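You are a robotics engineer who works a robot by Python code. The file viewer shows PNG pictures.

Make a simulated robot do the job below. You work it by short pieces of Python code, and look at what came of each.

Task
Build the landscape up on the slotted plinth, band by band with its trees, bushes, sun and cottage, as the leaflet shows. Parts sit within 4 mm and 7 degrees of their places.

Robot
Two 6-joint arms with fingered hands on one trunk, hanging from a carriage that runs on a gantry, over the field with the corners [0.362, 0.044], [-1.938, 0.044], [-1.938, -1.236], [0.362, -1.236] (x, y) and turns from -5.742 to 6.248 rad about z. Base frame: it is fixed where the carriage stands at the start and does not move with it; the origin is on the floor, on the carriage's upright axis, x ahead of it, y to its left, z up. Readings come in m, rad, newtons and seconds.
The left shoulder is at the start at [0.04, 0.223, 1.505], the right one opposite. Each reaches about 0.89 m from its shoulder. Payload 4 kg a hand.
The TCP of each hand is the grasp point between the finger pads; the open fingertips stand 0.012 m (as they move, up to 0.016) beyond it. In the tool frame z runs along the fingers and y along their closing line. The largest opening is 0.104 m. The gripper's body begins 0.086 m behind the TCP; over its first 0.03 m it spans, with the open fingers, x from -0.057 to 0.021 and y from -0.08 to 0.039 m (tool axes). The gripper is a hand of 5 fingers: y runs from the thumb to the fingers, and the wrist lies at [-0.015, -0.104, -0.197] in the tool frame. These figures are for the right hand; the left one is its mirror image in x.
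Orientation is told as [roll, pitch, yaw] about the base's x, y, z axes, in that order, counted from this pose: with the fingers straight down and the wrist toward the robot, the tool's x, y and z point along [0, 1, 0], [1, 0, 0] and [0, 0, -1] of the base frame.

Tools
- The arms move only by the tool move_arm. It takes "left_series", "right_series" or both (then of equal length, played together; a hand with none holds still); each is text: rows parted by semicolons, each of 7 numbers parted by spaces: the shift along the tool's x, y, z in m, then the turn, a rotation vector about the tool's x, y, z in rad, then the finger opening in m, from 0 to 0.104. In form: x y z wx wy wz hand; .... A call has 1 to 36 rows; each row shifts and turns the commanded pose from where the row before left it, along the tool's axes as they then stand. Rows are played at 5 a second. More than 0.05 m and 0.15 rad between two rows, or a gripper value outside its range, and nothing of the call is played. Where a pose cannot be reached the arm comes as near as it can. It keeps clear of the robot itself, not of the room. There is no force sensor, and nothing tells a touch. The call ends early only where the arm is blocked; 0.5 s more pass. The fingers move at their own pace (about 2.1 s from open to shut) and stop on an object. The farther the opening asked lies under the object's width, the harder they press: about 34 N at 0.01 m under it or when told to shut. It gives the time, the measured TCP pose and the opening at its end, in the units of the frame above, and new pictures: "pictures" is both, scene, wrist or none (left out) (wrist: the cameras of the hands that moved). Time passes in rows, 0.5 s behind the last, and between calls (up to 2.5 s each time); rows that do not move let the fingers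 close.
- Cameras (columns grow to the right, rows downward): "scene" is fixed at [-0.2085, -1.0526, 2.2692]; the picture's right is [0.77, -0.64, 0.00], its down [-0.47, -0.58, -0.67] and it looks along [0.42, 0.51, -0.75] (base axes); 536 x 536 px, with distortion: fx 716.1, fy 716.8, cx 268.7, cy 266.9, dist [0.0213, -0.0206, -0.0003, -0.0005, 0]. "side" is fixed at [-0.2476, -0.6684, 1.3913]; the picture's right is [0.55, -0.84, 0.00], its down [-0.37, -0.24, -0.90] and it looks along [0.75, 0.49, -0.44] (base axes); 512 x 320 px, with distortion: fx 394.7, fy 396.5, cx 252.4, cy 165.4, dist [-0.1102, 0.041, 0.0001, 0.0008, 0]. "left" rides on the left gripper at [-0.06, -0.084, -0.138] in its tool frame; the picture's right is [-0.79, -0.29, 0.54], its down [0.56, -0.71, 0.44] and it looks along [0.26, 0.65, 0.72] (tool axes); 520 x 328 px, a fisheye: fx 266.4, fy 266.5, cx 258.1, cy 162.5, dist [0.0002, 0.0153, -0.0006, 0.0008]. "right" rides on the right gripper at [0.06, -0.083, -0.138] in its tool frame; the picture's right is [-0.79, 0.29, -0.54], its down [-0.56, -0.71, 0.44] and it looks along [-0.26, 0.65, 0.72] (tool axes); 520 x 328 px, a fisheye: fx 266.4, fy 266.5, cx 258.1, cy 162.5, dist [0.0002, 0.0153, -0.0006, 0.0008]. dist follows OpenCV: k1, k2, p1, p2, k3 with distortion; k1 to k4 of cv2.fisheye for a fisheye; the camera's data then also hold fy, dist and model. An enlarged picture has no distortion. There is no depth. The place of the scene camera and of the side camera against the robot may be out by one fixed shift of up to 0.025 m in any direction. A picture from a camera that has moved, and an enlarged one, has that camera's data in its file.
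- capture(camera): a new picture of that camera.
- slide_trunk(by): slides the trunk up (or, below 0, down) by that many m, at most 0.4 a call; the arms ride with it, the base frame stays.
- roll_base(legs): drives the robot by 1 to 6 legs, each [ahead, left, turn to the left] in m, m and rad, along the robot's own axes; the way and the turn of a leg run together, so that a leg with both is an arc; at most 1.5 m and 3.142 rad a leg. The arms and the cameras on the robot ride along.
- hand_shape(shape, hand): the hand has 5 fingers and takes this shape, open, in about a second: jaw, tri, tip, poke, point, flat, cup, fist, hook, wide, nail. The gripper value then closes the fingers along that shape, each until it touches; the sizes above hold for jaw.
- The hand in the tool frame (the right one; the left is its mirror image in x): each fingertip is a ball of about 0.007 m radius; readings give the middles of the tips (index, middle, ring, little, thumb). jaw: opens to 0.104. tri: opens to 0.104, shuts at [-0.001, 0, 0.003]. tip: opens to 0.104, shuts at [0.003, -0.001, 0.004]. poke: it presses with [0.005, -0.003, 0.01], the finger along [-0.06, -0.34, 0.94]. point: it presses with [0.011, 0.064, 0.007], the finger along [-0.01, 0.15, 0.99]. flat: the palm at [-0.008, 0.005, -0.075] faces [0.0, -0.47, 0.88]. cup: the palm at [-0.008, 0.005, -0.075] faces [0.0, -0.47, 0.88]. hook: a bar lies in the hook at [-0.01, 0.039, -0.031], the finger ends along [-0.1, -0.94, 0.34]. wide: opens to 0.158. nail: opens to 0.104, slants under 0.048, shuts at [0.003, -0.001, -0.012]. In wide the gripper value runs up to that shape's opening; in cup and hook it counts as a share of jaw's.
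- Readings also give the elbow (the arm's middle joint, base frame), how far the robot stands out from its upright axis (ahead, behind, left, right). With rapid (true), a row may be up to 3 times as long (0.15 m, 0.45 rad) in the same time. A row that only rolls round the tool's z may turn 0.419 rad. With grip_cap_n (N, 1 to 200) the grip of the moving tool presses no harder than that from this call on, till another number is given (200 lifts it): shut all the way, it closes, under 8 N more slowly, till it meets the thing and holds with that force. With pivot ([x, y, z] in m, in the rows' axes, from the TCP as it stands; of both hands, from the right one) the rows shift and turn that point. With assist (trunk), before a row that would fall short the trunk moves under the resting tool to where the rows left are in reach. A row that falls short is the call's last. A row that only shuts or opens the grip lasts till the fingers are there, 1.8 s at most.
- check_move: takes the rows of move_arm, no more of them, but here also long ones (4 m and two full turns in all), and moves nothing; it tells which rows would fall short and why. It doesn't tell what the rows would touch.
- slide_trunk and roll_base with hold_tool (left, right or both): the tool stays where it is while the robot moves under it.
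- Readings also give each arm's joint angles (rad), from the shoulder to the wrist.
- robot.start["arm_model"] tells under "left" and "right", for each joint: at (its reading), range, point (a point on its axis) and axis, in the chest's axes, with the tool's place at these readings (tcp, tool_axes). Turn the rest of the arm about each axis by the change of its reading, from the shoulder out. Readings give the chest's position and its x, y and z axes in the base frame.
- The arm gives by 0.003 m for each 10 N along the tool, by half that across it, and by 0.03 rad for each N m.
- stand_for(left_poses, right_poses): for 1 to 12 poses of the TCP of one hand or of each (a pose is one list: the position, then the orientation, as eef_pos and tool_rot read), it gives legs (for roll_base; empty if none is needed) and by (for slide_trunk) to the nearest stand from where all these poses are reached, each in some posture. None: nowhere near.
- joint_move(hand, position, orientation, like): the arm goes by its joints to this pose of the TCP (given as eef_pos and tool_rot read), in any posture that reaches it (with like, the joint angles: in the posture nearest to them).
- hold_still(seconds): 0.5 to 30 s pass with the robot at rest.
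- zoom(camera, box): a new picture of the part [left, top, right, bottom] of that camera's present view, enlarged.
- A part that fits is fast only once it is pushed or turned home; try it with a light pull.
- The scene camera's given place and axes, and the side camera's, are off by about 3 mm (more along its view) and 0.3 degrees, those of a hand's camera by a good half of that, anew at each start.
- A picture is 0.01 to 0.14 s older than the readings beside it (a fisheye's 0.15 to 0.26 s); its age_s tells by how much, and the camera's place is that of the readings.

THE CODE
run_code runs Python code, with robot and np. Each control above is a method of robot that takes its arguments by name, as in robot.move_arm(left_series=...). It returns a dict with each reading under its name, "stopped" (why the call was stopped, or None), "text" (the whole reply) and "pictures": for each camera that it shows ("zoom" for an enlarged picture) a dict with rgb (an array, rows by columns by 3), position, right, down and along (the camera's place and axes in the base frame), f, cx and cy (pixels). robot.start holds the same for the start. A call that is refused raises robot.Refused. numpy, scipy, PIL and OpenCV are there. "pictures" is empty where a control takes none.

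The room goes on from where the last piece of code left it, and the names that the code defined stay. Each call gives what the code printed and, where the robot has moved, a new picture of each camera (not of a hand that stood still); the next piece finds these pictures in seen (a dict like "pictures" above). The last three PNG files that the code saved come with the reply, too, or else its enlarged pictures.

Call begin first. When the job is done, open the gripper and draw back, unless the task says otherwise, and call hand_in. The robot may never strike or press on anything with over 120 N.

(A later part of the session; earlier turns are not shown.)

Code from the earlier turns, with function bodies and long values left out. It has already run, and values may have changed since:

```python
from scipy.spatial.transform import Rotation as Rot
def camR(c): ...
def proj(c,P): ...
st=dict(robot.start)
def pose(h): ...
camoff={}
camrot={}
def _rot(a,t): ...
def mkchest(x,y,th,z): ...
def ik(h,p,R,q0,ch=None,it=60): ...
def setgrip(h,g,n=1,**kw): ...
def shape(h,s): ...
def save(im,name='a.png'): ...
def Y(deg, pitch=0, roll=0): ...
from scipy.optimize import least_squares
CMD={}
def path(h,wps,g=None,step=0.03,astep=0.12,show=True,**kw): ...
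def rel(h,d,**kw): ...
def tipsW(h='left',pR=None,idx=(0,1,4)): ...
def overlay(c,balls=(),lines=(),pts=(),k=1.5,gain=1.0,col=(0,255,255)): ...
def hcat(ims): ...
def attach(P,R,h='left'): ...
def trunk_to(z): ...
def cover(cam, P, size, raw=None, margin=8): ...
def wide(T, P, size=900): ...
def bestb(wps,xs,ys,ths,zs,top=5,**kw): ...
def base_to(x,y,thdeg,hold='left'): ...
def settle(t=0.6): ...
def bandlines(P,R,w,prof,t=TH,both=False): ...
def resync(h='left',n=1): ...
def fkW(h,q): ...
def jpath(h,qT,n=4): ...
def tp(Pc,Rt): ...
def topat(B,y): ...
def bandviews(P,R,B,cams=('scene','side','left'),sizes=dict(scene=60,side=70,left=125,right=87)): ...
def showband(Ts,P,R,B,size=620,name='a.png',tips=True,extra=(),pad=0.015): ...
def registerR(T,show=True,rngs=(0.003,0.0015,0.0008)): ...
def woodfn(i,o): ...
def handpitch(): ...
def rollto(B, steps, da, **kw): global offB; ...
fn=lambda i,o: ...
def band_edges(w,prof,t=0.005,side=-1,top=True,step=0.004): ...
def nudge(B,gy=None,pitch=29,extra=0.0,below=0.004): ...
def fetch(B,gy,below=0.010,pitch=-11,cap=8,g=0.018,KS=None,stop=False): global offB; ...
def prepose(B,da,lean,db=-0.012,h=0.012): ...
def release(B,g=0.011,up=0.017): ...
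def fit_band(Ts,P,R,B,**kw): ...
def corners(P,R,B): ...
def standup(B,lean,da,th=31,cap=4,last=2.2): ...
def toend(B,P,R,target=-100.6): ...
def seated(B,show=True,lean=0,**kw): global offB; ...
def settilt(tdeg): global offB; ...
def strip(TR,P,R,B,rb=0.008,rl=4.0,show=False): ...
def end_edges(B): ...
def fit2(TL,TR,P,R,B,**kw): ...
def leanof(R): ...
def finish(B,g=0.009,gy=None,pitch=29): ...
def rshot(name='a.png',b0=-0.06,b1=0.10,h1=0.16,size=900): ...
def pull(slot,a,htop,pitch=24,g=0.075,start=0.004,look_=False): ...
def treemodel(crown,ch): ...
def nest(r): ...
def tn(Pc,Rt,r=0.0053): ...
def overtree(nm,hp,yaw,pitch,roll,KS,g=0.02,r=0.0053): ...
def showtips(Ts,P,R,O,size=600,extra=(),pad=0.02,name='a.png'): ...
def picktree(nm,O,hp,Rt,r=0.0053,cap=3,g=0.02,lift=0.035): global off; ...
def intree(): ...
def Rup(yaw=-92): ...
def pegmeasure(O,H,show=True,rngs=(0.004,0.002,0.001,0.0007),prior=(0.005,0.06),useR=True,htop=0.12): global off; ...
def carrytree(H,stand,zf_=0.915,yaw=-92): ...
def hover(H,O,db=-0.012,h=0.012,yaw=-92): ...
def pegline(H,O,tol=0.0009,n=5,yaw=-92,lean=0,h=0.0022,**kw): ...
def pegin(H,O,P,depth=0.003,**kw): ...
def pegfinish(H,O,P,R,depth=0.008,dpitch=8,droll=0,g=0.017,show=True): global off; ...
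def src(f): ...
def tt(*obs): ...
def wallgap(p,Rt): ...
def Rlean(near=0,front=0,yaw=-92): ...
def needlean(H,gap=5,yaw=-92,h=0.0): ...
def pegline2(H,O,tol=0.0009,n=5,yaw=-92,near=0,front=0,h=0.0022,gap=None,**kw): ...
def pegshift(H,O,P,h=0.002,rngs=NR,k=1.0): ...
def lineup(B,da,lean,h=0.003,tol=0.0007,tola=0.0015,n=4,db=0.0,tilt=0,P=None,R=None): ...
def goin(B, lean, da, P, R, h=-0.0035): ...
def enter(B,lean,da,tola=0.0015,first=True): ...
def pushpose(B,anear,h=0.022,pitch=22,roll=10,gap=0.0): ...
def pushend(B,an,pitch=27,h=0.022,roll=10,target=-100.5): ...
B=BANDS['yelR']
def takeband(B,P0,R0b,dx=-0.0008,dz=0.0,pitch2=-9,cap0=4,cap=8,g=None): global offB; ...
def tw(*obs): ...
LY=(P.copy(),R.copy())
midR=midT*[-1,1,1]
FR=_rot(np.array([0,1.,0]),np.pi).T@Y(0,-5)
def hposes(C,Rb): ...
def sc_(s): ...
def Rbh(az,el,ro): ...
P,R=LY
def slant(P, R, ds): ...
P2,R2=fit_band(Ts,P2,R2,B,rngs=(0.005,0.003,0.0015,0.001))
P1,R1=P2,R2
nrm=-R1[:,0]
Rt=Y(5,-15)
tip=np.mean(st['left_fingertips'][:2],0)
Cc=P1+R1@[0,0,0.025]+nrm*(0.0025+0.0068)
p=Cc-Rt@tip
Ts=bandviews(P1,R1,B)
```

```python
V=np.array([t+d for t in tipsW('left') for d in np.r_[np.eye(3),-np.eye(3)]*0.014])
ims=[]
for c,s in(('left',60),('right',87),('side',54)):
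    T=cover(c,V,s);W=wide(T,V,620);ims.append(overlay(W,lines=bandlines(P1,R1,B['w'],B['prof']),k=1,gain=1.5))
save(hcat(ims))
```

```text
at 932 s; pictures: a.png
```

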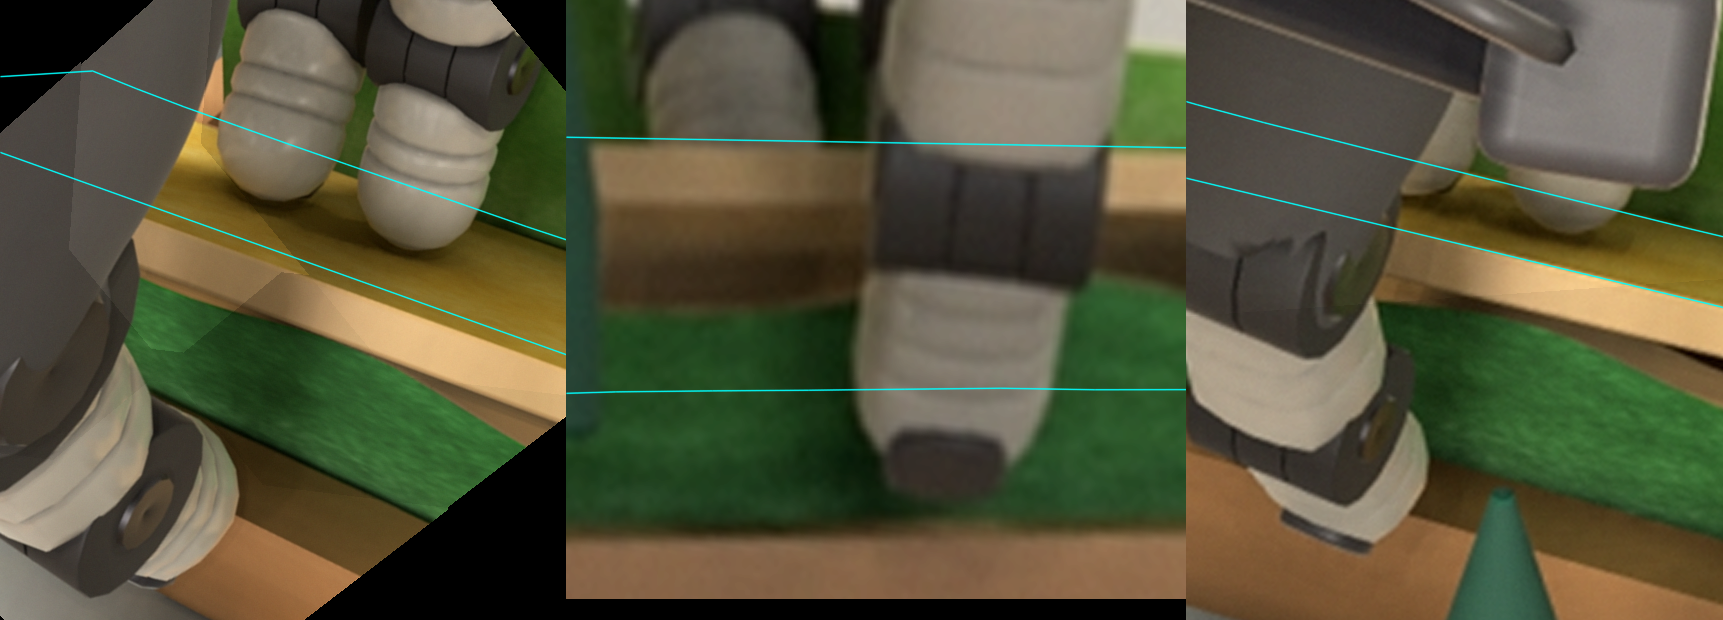

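```python
ims=[]
for c,s in(('scene',54),('side',54),('left',60)):
    T=cover(c,V,s);W=wide(T,V,620);ims.append(overlay(W,lines=bandlines(P1,R1,B['w'],B['prof']),balls=[(t,0.007) for t in tipsW('left')],k=1,gain=1.5))
save(hcat(ims))
raw=robot.capture(camera='left')['pictures']['left'];Rc=camR(raw)@camrot['left'].T;pc=np.array(raw['position'])-Rc@camoff['left'];print(np.round((pc-pose('left')[0])*1000,1),np.round(np.degrees(Rot.from_matrix(Rc@pose('left')[1].T).as_rotvec()),2),np.round((pc-CMD['left'][0])*1000,1))
```

```text
[ 0.5 -0.7 -1.2] [-0.02 -0.04 -0.05] [ 1.1 -1.4 -1.3]
at 932 s; pictures: a.png
```

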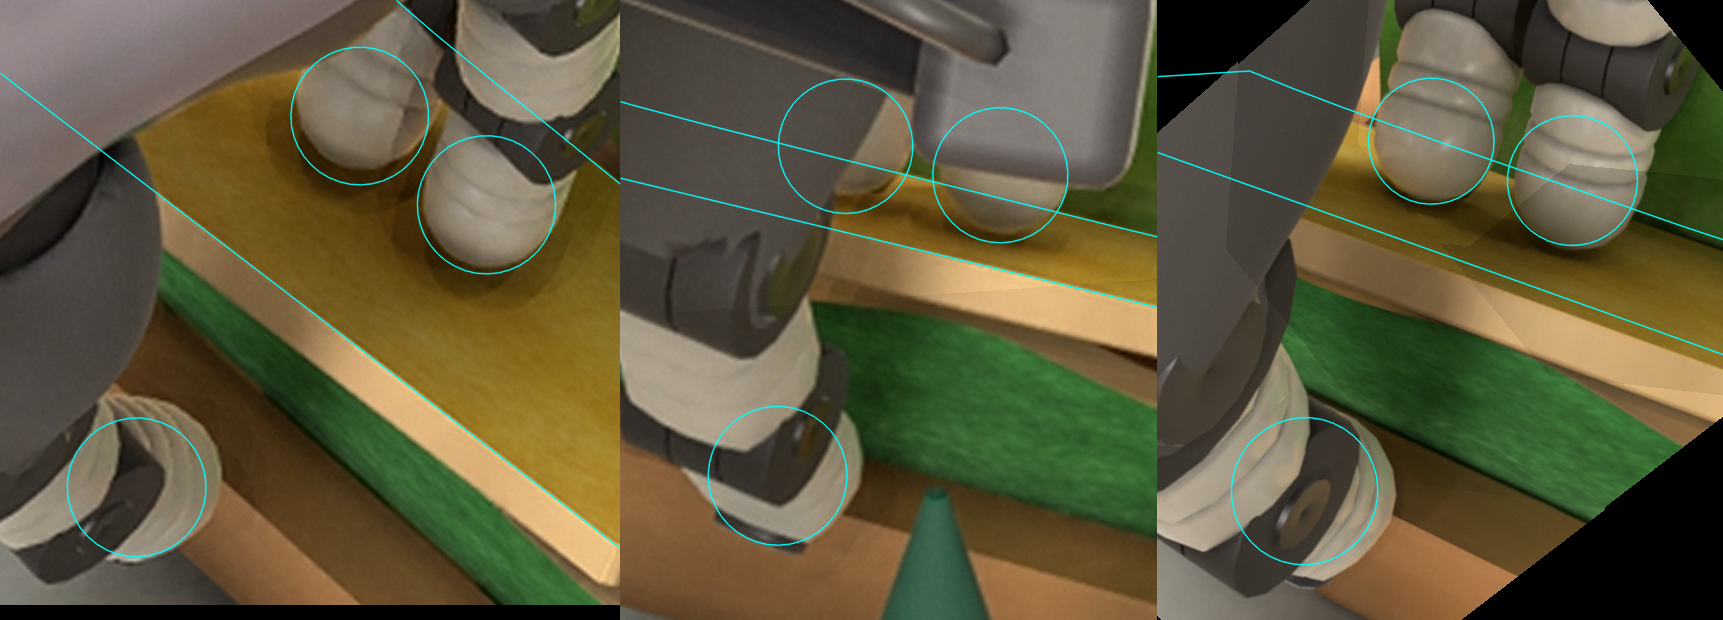

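```python
rel('left',-nrm*0.0016,step=0.001,show=False);settle(0.5);print(st['left_fingertips'][:2],st['left_opening'])
p=CMD['left'][0]
path('left',[(p+[-0.0072,0,0.0026],None,None,0.0015)],show=False);settle(0.5);print(st['left_fingertips'][:2])
p=CMD['left'][0];path('left',[(p+[0.002,0,0.005],None,None,0.002),(p+[-0.004,0,0.012],None,None,0.004),(p+[-0.012,0,0.02],None,None,0.006),(p+[-0.012,0,0.06],None,None,0.015)],show=False);settle()
P2,R2=slant(P1,R1,0.005);Ts=bandviews(P2,R2,B);P2,R2=fit_band(Ts,P2,R2,B,rngs=(0.005,0.003,0.0015,0.001));showband(Ts,P2,R2,B);print(P2,np.round(R2,3))
```

```text
[[-0.0072, 0.0217, 0.0045], [0.0104, 0.0232, 0.0034]] 0.0298
[[-0.0072, 0.0206, 0.002], [0.0104, 0.0232, 0.0034]]
band fit d [ 3.3  0.2 -3.3] rot [ 0.3 -4.2 -0.2] n [57, 66, 55] of 74 inl 173 med 0.07
[ 0.4455 -0.3329  0.85  ] [[-0.483 -0.091  0.871]
 [-0.015  0.995  0.095]
 [-0.875  0.033 -0.482]]
at 938 s; pictures: scene, left, side, a.png
```

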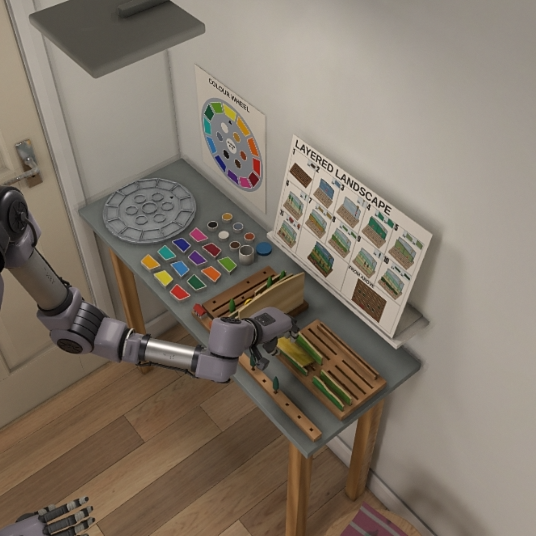

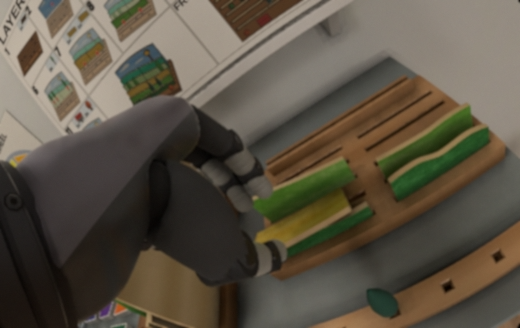

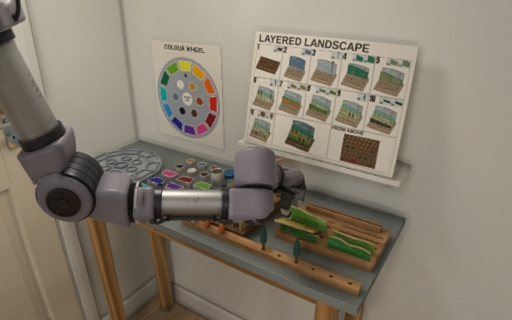

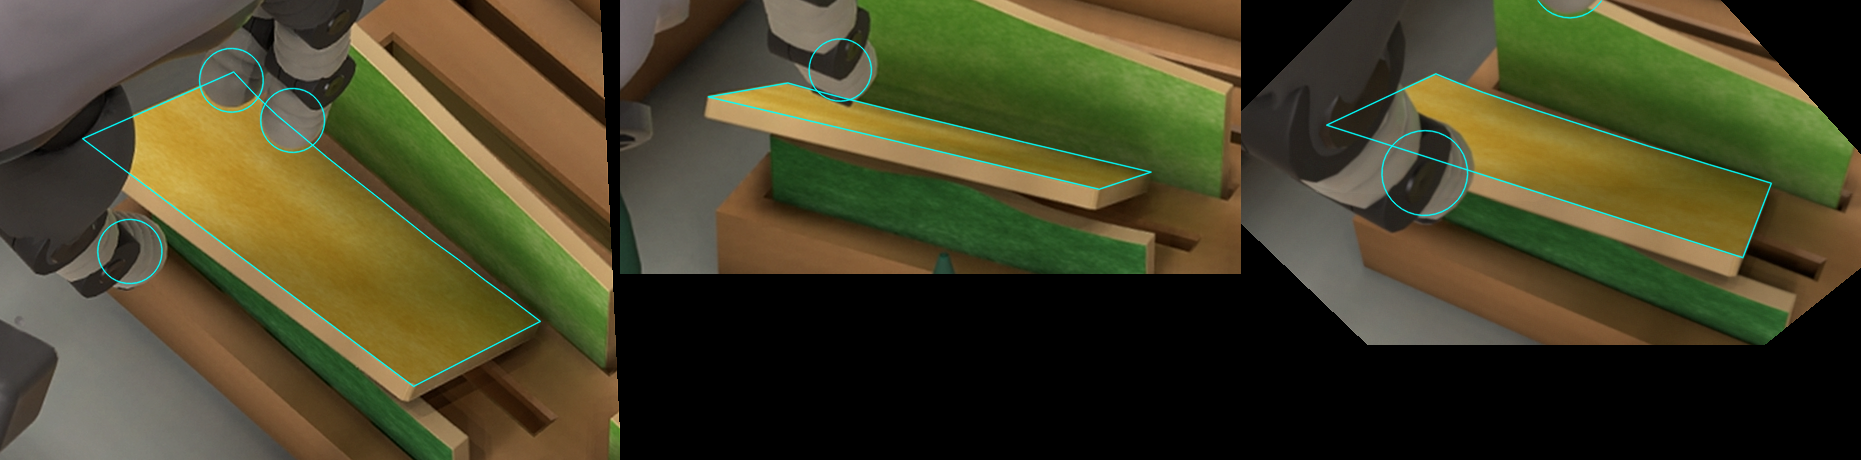

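```python
LY=(P2.copy(),R2.copy())
path('left',[tp([0.44,-0.32,1.0],Y(0,-12)),tp([0.38,-0.28,1.14],Y(-20,-25))],g=0.024,grip_cap_n=8)
base_to(-0.45,-0.40,-52,hold=None);base_to(-0.45,-0.42,50,hold=None);resync();resync('right')
print(st['right_eef_pos'],st['right_elbow'],st['left_elbow'])
# stand for the pick
pkR=Y(5,-25);pks=[(np.array(c)-pkR@midR,pkR) for c in([0.44,-0.31,0.95],[0.447,-0.31,0.845],[0.47,-0.31,0.86],[0.44,-0.31,1.0])]
KR=bestb(pks[1:],[-0.25,-0.18,-0.12],[-0.48,-0.42,-0.35],[40,50],[1.33,1.41],start=pks[0],q=np.array([-0.15,0.2,0,1.67,-0.95,-0.92,1.35]),h='right')
```

```text
left at [ 0.3779 -0.2823  1.1422] meas-cmd [-0.  -0.9 -1. ] [-0.13 -0.05  0.07] open 0.0244
base [ -0.444  -0.395 -51.969   1.412] left [0.153, -0.4932, 1.1433] [-0.004, -0.436, -0.348]
base [-0.449 -0.42  50.58   1.411] left [-0.4838, 0.1838, 1.1429] [-0.003, -0.437, 1.443]
[-0.3107, -0.314, 0.8703] [-0.3774, -0.7077, 1.143] [-0.6968, -0.1715, 1.091]
0.91 [0.091 0.342 0.    0.246] (-0.18, -0.35, 50, 1.33)
0.91 [0.091 0.513 0.    0.355] (-0.25, -0.35, 50, 1.33)
0.89 [0.089 0.609 0.    0.208] (-0.25, -0.42, 50, 1.33)
0.82 [0.086 0.498 0.    0.096] (-0.25, -0.48, 50, 1.33)
0.77 [0.077 0.548 0.    0.147] (-0.25, -0.35, 40, 1.33)
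at 948 s; pictures: scene, right, left, side
```

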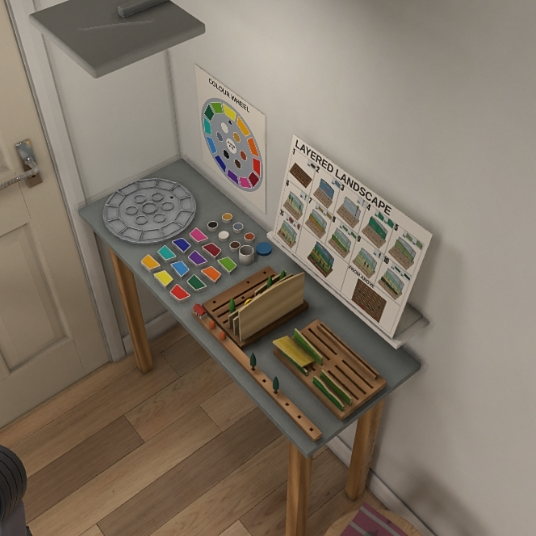

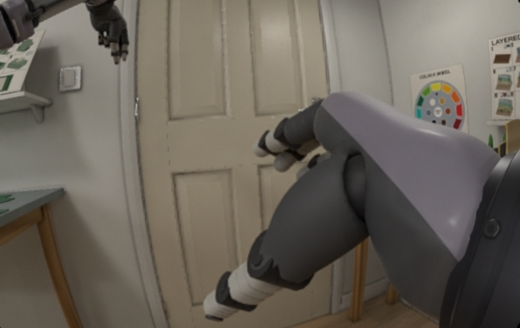

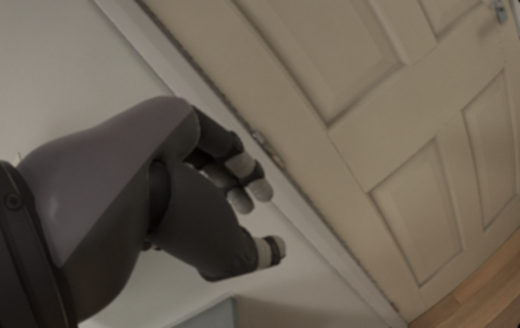

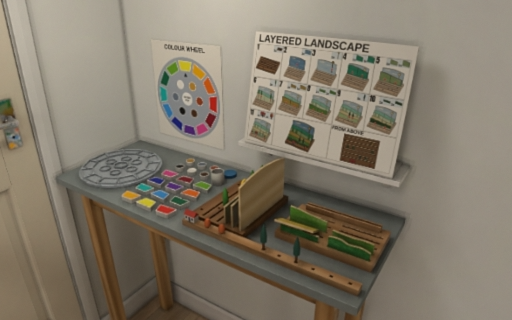

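```python
KR=(-0.25,-0.37,50,1.33);ch=mkchest(KR[0],KR[1],np.radians(KR[2]),KR[3])
s=ik('right',np.array([0.44,-0.31,1.0])-pkR@midR,pkR,np.array([-0.15,0.2,0,1.67,-0.95,-0.92,1.35]),ch);qpre=s['q'];print(np.round(qpre,2),s['err'],s['sv'])
q0=np.array(st['right_joint angles']);ok=True
for f in np.linspace(0,1,7):
    p,Rt=fkW('right',q0+(qpre-q0)*f);print(np.round(p,2));ok&=(p[0]<0.28 or p[2]>1.0) and p[2]>0.75
assert ok
jpath('right',qpre,n=5);shape('right','tri');setgrip('right',0.02,grip_cap_n=8);print(st['right_fingertips'])
```

```text
[-0.02  0.44  0.    1.96 -0.41 -1.24  0.96] 5.4313557912910586e-05 0.10821590259550734
[-0.31 -0.31  0.87]
[-0.3  -0.31  0.84]
[-0.23 -0.32  0.81]
[-0.12 -0.33  0.8 ]
[ 0.01 -0.34  0.84]
[ 0.14 -0.34  0.94]
[ 0.24 -0.35  1.08]
jmove None [-0.61  0.12  0.    1.7   1.79 -0.97 -1.28] [-0.287 -0.315  0.835]
jmove None [-0.46  0.2   0.    1.77  1.24 -1.03 -0.73] [-0.193 -0.329  0.804]
jmove None [-0.32  0.28  0.    1.83  0.69 -1.1  -0.16] [-0.044 -0.336  0.819]
jmove None [-0.17  0.36  0.    1.9   0.14 -1.17  0.39] [ 0.117 -0.34   0.913]
jmove None [-0.02  0.44  0.    1.96 -0.4  -1.23  0.96] [ 0.239 -0.351  1.085]
[[0.0067, 0.0174, 0.0042], [-0.0101, 0.0171, 0.0043], [-0.0258, -0.0067, -0.056], [-0.0417, -0.0083, -0.0618], [-0.0005, -0.0177, 0.0027]]
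at 958 s; pictures: scene, right, side
```

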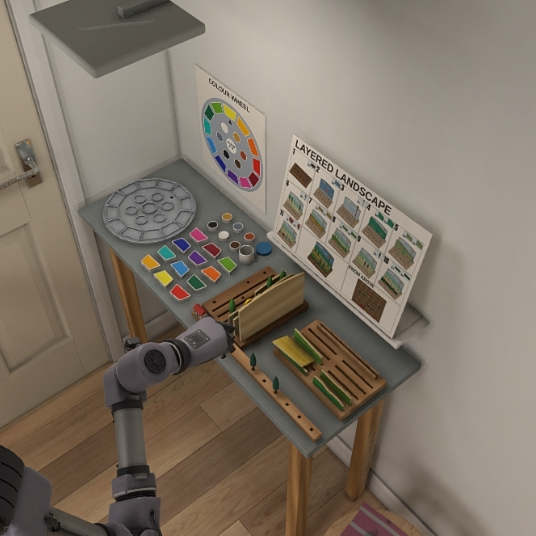

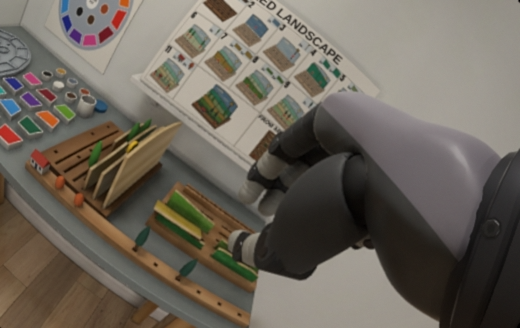

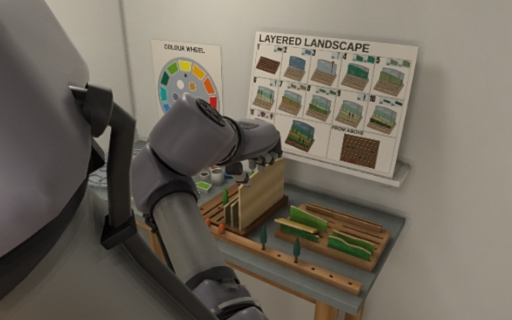

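```python
base_to(KR[0],KR[1],KR[2],hold=None);trunk_to(1.33);resync('right');print(st['right_eef_pos'])
thR=np.array(st['right_fingertips'][4]);yT=-0.311
def thumbat(x,z,Rt=pkR): return np.array([x,yT,z])-Rt@thR
path('right',[(thumbat(0.425,0.93),pkR,None,0.02),(thumbat(0.428,0.865),pkR,None,0.008)],show=False);settle()
P1,R1=LY;Ts=bandviews(P1,R1,B,cams=('scene','right'),sizes=dict(scene=60,right=100))
def showR(Ts,P,R,B,size=700,name='a.png',pad=0.025,hands=('right',),both=False):
    Ls=bandlines(P,R,B['w'],B['prof'],both=both);V=np.vstack([Ls[0]+d*pad for d in np.r_[np.eye(3),-np.eye(3)]]);ims=[]
    for T in Ts: ims.append(overlay(wide(T,V,size),lines=list(Ls),balls=[(t,0.007) for h in hands for t in tipsW(h)],k=1,gain=1.3))
    save(hcat(ims),name)
showR(Ts,P1,R1,B,size=850);print(np.round(tipsW('right'),4),np.round(pose('right')[0]-CMD['right'][0],4))
```

```text
base [-0.25  -0.371 49.864  1.412] left [-0.2764, 0.2351, 1.1441] [-0.004, -0.437, 1.429]
[0.4393, -0.3096, 1.0028]
[[ 0.4595 -0.3015  0.8775]
 [ 0.4607 -0.3182  0.8772]
 [ 0.4278 -0.3115  0.864 ]] [-0.0002 -0.0005 -0.001 ]
at 965 s; pictures: scene, right, left, side, a.png
```

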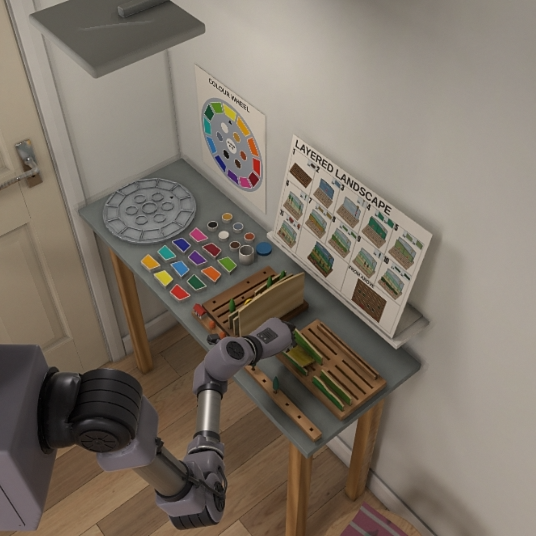

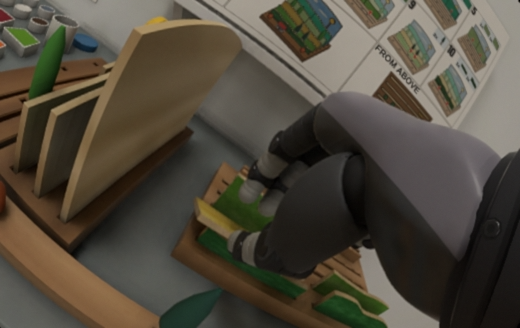

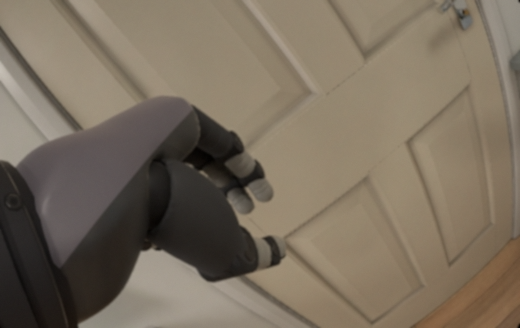

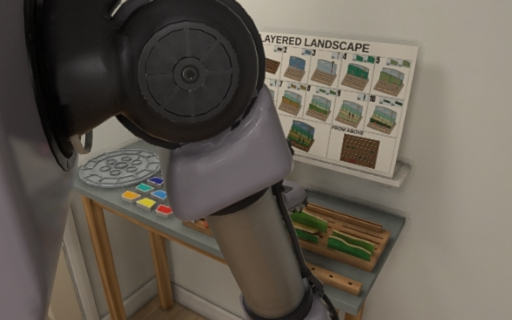

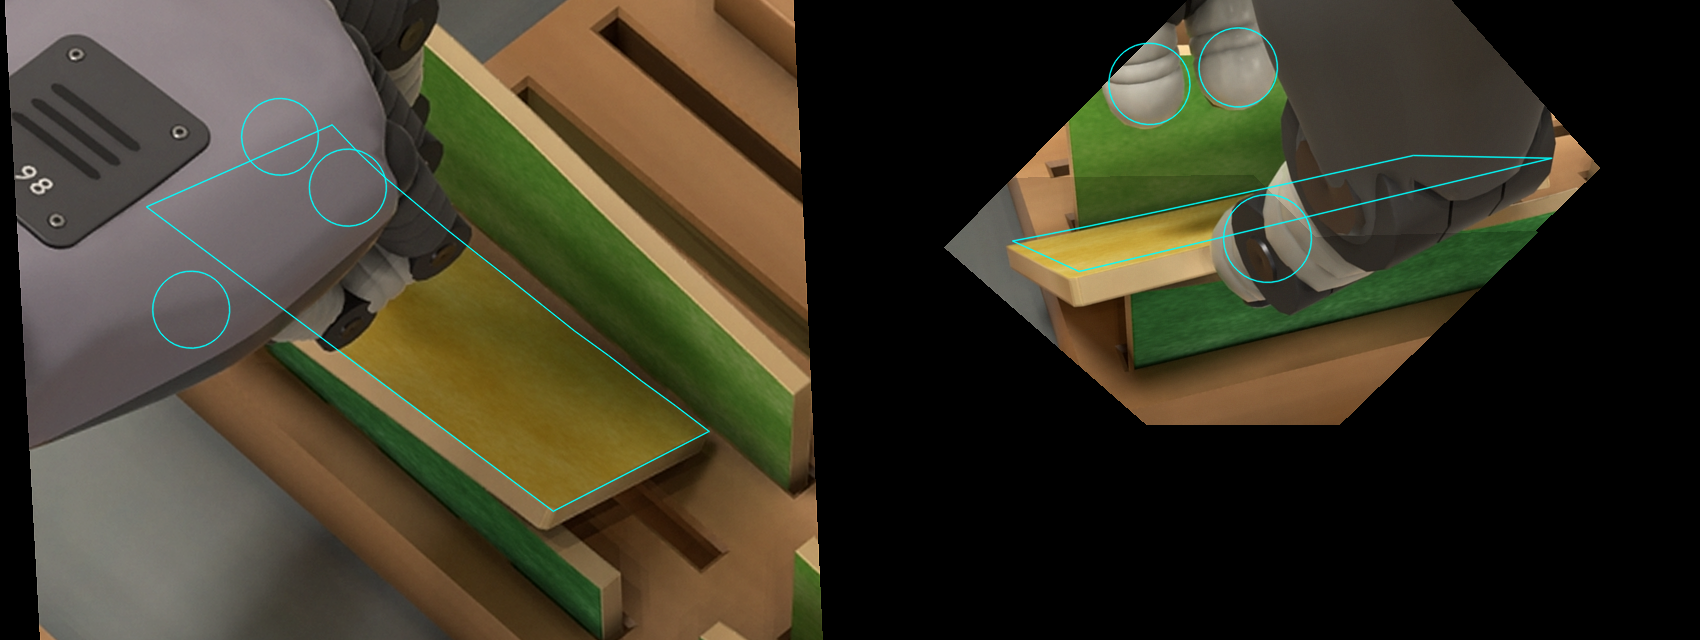

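```python
def thw(x,z,g,step=0.003,Rt=pkR): return (np.array([x,yT,z])-Rt@np.array([-0.0005,-(0.0077+g/2),0.0028]),Rt,g,step)
setgrip('right',0.026);resync('right')
path('right',[thw(0.428,0.86,0.026,0.006),thw(0.4305,0.8385,0.026,0.005),thw(0.4405,0.8375,0.026)],show=False);settle(0.5);print(np.round(tipsW('right'),4))
def rv(P,R,size=800):
    V=np.vstack([bandlines(P,R,B['w'],B['prof'])[0],tipsW('right')]);V=np.vstack([V+d*0.012 for d in np.r_[np.eye(3),-np.eye(3)]]);ims=[]
    for c,s_ in(('scene',60),('right',100)): ims.append(overlay(wide(cover(c,V,s_),V,size),lines=list(bandlines(P,R,B['w'],B['prof'])),k=1,gain=1.3))
    return hcat(ims)
save(rv(P1,R1),'a.png')
path('right',[thw(0.4430,0.8442,0.026,0.002),thw(0.4474,0.8497,0.026,0.002)],show=False);settle(0.5);print(np.round(tipsW('right'),4));save(rv(P1,R1),'b.png')
```

```text
[[ 0.4764 -0.3008  0.8518]
 [ 0.4781 -0.3176  0.8519]
 [ 0.4396 -0.3105  0.8349]]
[[ 0.4837 -0.2994  0.866 ]
 [ 0.4854 -0.3162  0.8661]
 [ 0.4469 -0.3091  0.8491]]
at 970 s; pictures: scene, right, side, a.png, b.png
```

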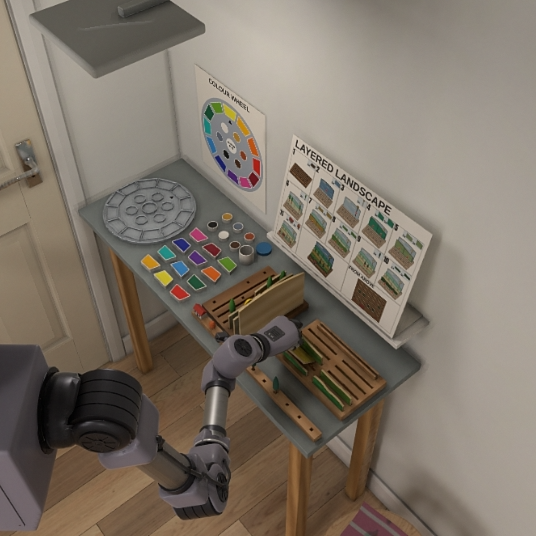

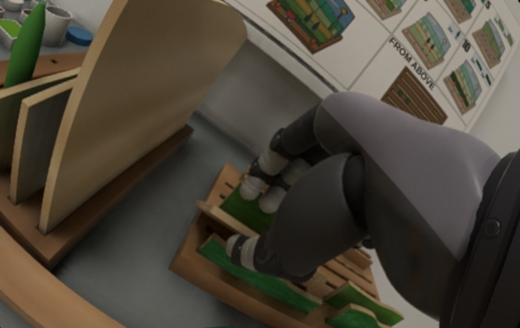

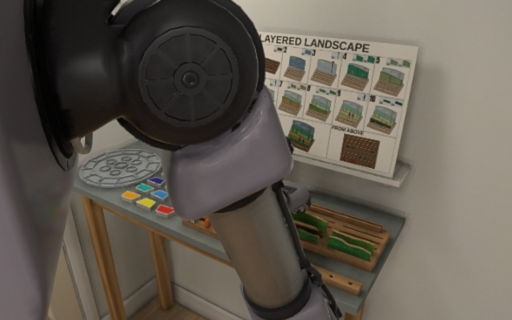

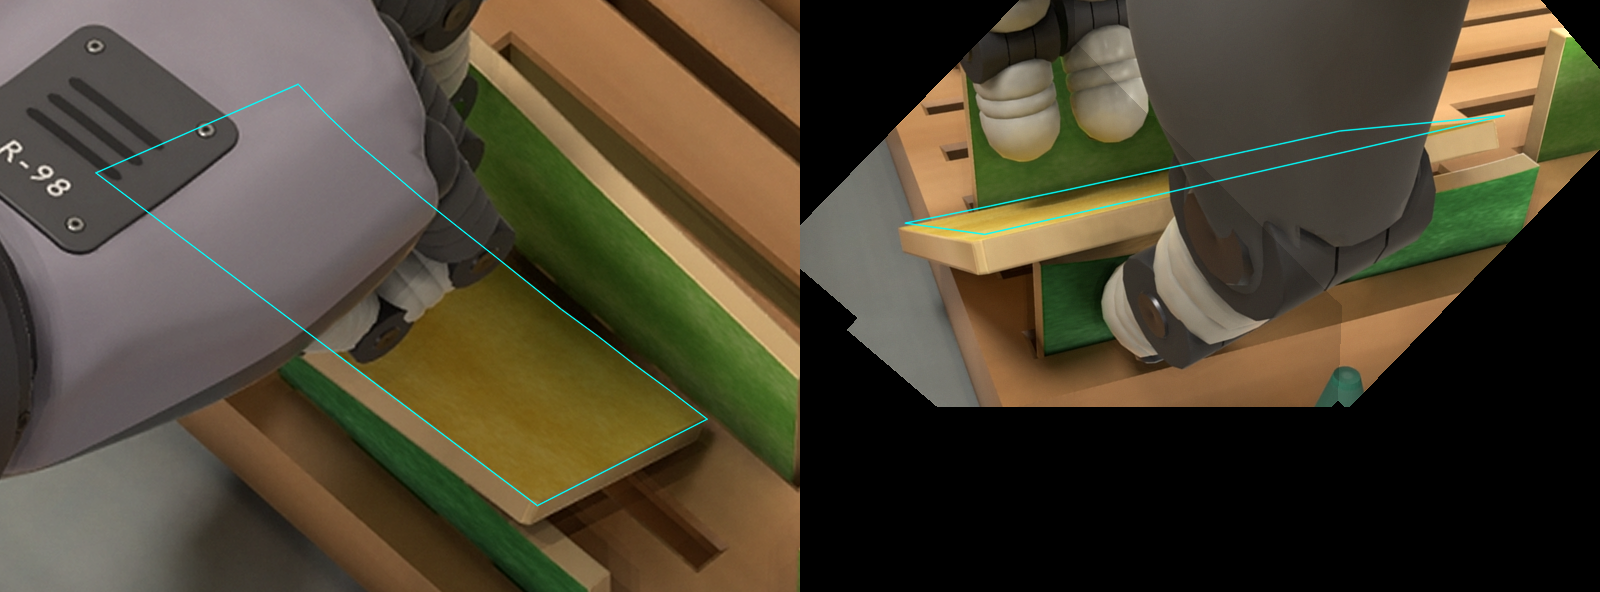

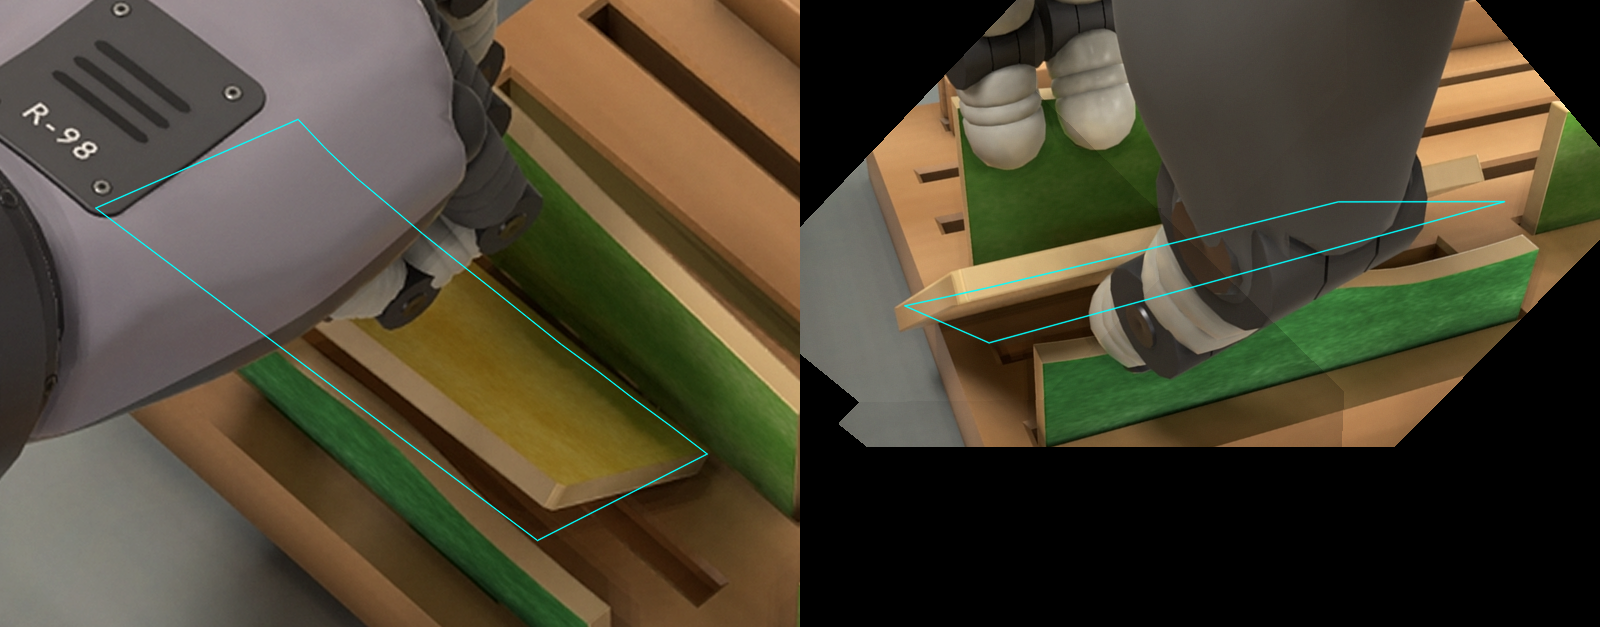

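```python
path('right',[thw(0.4510,0.8510,0.022,0.002),thw(0.4547,0.8520,0.018,0.002),thw(0.458,0.8525,0.014,0.002),thw(0.4616,0.8530,0.011,0.002)],show=False);settle(0.5);print(np.round(tipsW('right'),4))
Tq=P1+R1[:,2]*0.0545;Q=_rot(R1[:,1],np.radians(27));P2,R2=Tq+Q@(P1-Tq),Q@R1;save(rv(P2,R2),'a.png')
```

```text
[[ 0.484  -0.3007  0.8629]
 [ 0.4855 -0.3173  0.863 ]
 [ 0.4599 -0.3102  0.8524]]
at 972 s; pictures: scene, right, side, a.png
```

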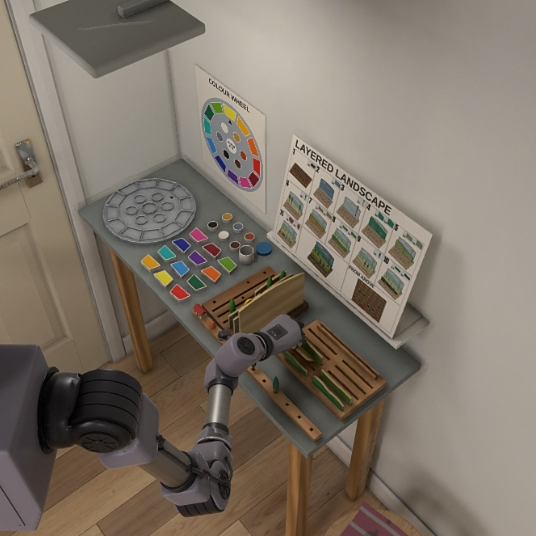

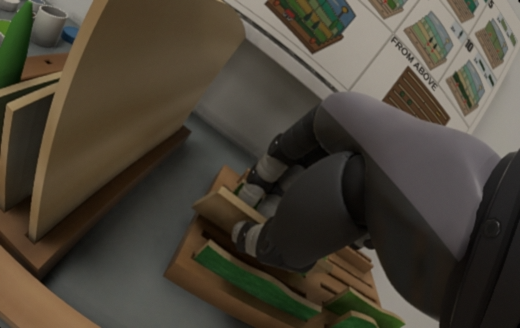

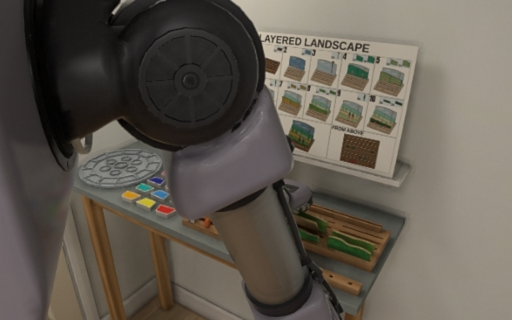

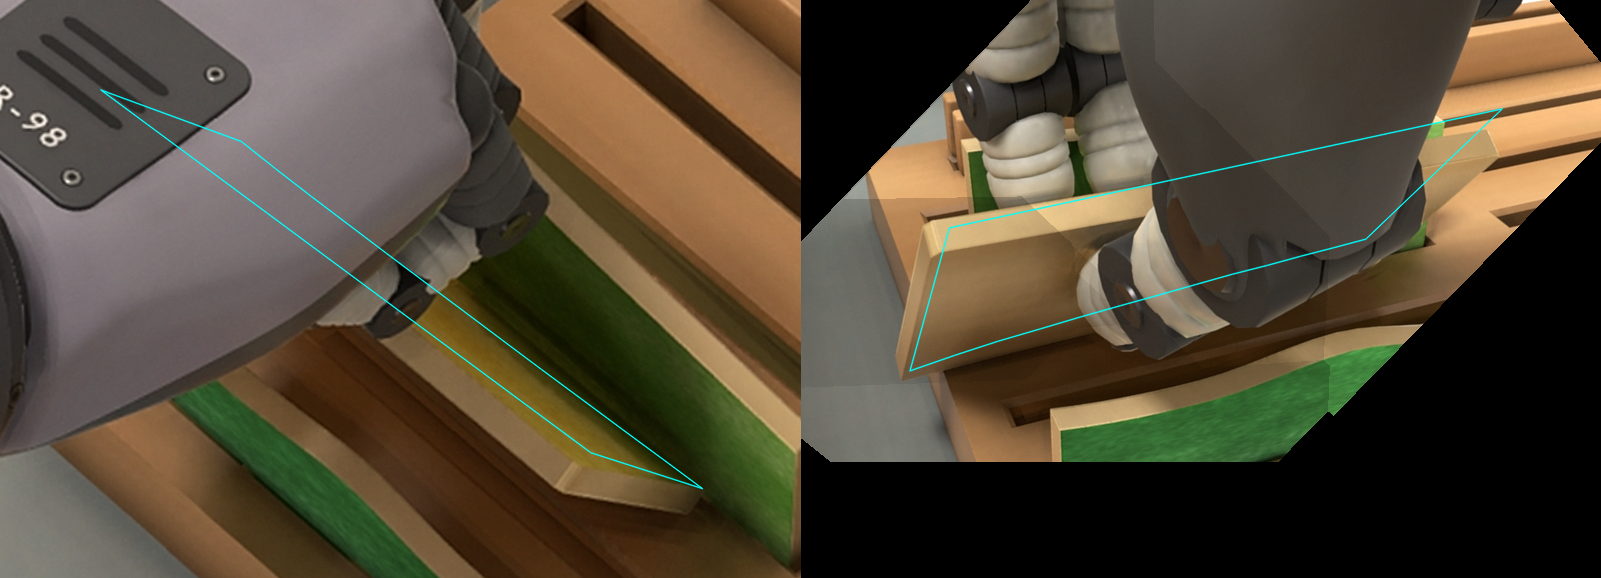

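```python
path('right',[thw(0.4635,0.8522,0.011,0.002)],show=False);setgrip('right',0.0,grip_cap_n=8);settle(0.8);print(np.round(tipsW('right'),4),st['right_fingertips']);save(rv(P2,R2),'a.png');resync('right')
p=CMD['right'][0];path('right',[(p+[-0.004,0,0.010],None,None,0.003),(p+[-0.012,0,0.035],None,None,0.006)],show=False);settle(0.5);print(st['right_fingertips'])
p,Rt=CMD['right'];Rb=Rt@FR.T;Pb=p+Rt@midR-Rb@[0,0.022,0.014];save(rv(Pb,Rb),'b.png')
```

```text
[[ 0.4823 -0.3029  0.8584]
 [ 0.4821 -0.3187  0.858 ]
 [ 0.4677 -0.3094  0.8521]] [[0.0056, 0.0079, 0.0047], [-0.0101, 0.0063, 0.0043], [-0.0269, -0.0069, -0.0631], [-0.0417, -0.0093, -0.0667], [0.0004, -0.0085, 0.004]]
[[0.0056, 0.0079, 0.0047], [-0.0101, 0.0063, 0.0043], [-0.0272, -0.0044, -0.0654], [-0.0427, -0.0063, -0.0716], [0.0004, -0.0085, 0.004]]
at 977 s; pictures: scene, right, side, a.png, b.png
```

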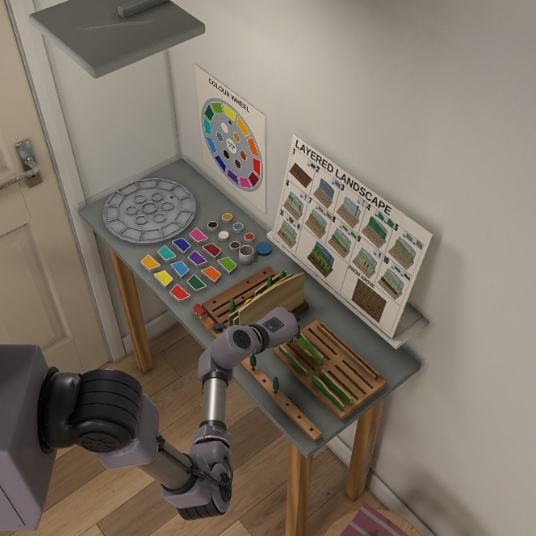

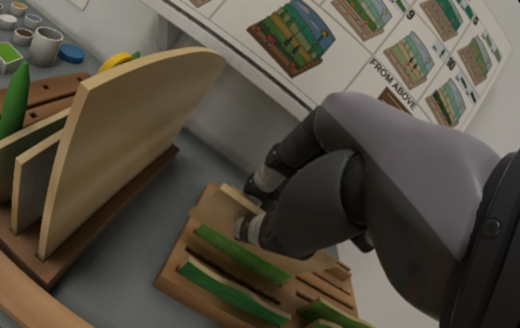

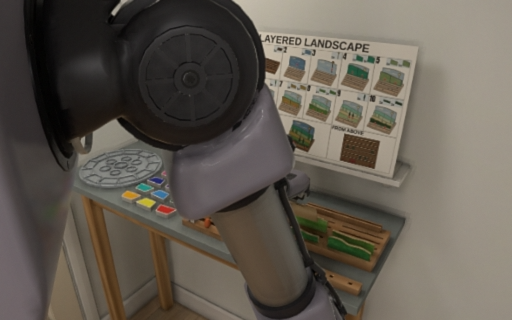

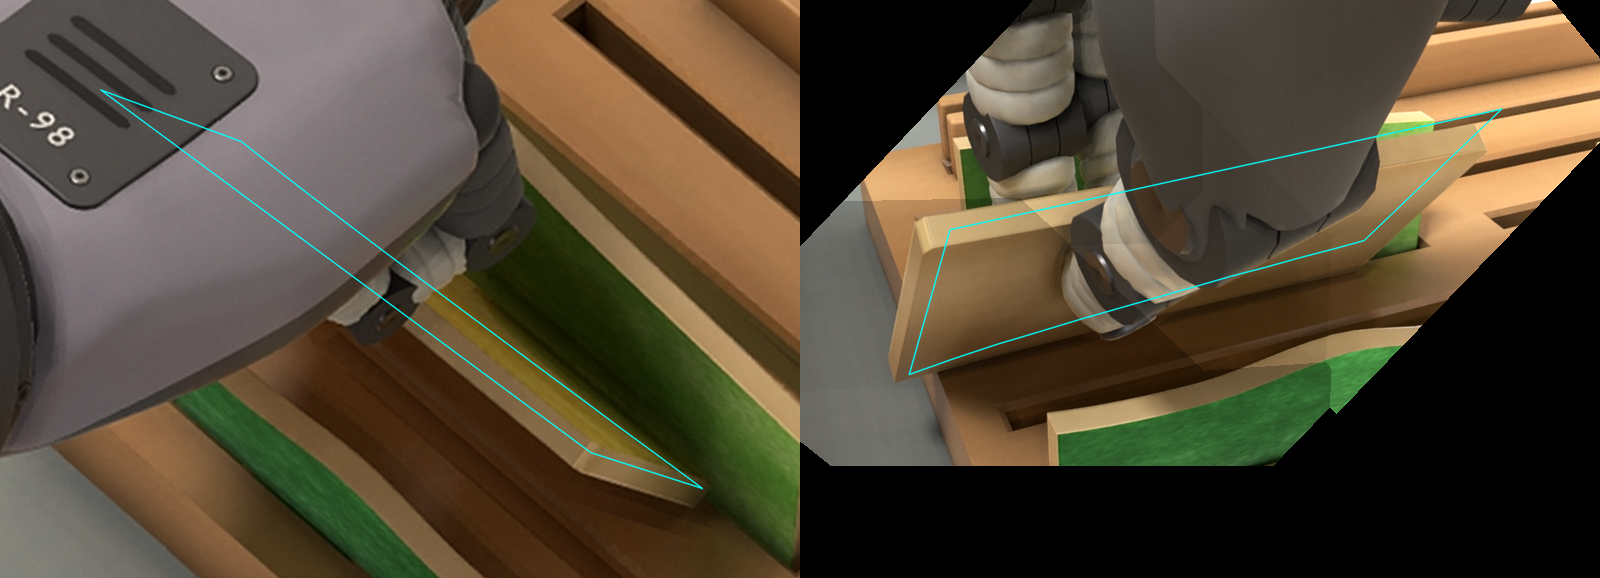

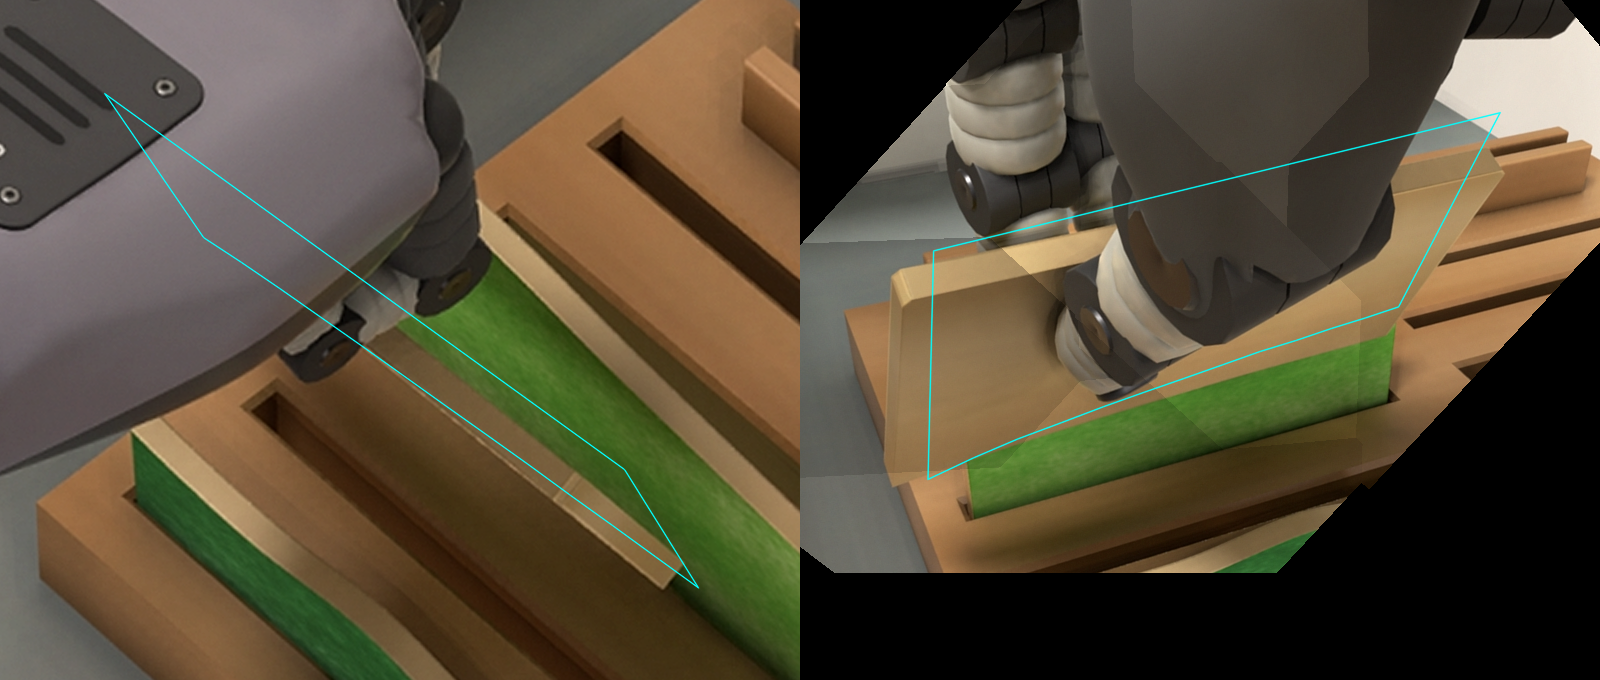

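```python
def rvW(P,R,size=800,h='right',cams=(('scene',60),('right',100))):
    V=np.vstack([bandlines(P,R,B['w'],B['prof'])[0],tipsW(h)]);V=np.vstack([V+d*0.012 for d in np.r_[np.eye(3),-np.eye(3)]]);return [wide(cover(c,V,s_),V,size) for c,s_ in cams]
Ws=rvW(Pb,Rb);w2=B['w']/2;t2=0.0025
def cfit(obs,P,R):
    def res(x):
        Rn=Rot.from_rotvec(x[3:]).as_matrix()@R;return np.concatenate([(proj(W,P+x[:3]+Rn@np.array(X))[0]-uv) for W,X,uv in obs])
    s=least_squares(res,np.zeros(6),x_scale=[0.001]*3+[0.01]*3);print('px',np.round(s.fun,1));return P+s.x[:3],Rot.from_rotvec(s.x[3:]).as_matrix()@R
hL,hR=topat(B,w2),topat(B,-w2)
obs=[(Ws[1],(t2,w2,0),(103,303)),(Ws[1],(t2,w2,hL),(97,484)),(Ws[1],(t2,-w2,0),(703,172)),(Ws[1],(t2,-w2,hR),(595,325)),(Ws[0],(t2,-w2,0),(555,498)),(Ws[0],(t2,-w2,hR),(664,588)),(Ws[0],(-t2,-w2,hR),(682,566))]
Pb2,Rb2=cfit(obs,Pb,Rb);offR=attach(Pb2,Rb2,'right');print(np.round(offR[1].T@(midR-offR[0])*1000,1),np.round(offR[1],3),np.round(FR.T,3))
save(hcat([overlay(W,lines=list(bandlines(Pb2,Rb2,B['w'],B['prof'],both=True)),k=1,gain=1.3) for W in Ws]))
```

```text
px [-0.9  0.5  3.  -1.2 -0.5 -7.  -6.9  2.9 -2.5  4.1 -1.4  3.2  2.3 -1.5]
[ 0.3 16.6 11.1] [[ 0.051  0.998 -0.031]
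 [-0.998  0.052  0.034]
 [ 0.035  0.029  0.999]] [[ 0.     1.     0.   ]
 [-0.996  0.    -0.087]
 [-0.087  0.     0.996]]
at 977 s; pictures: a.png
```

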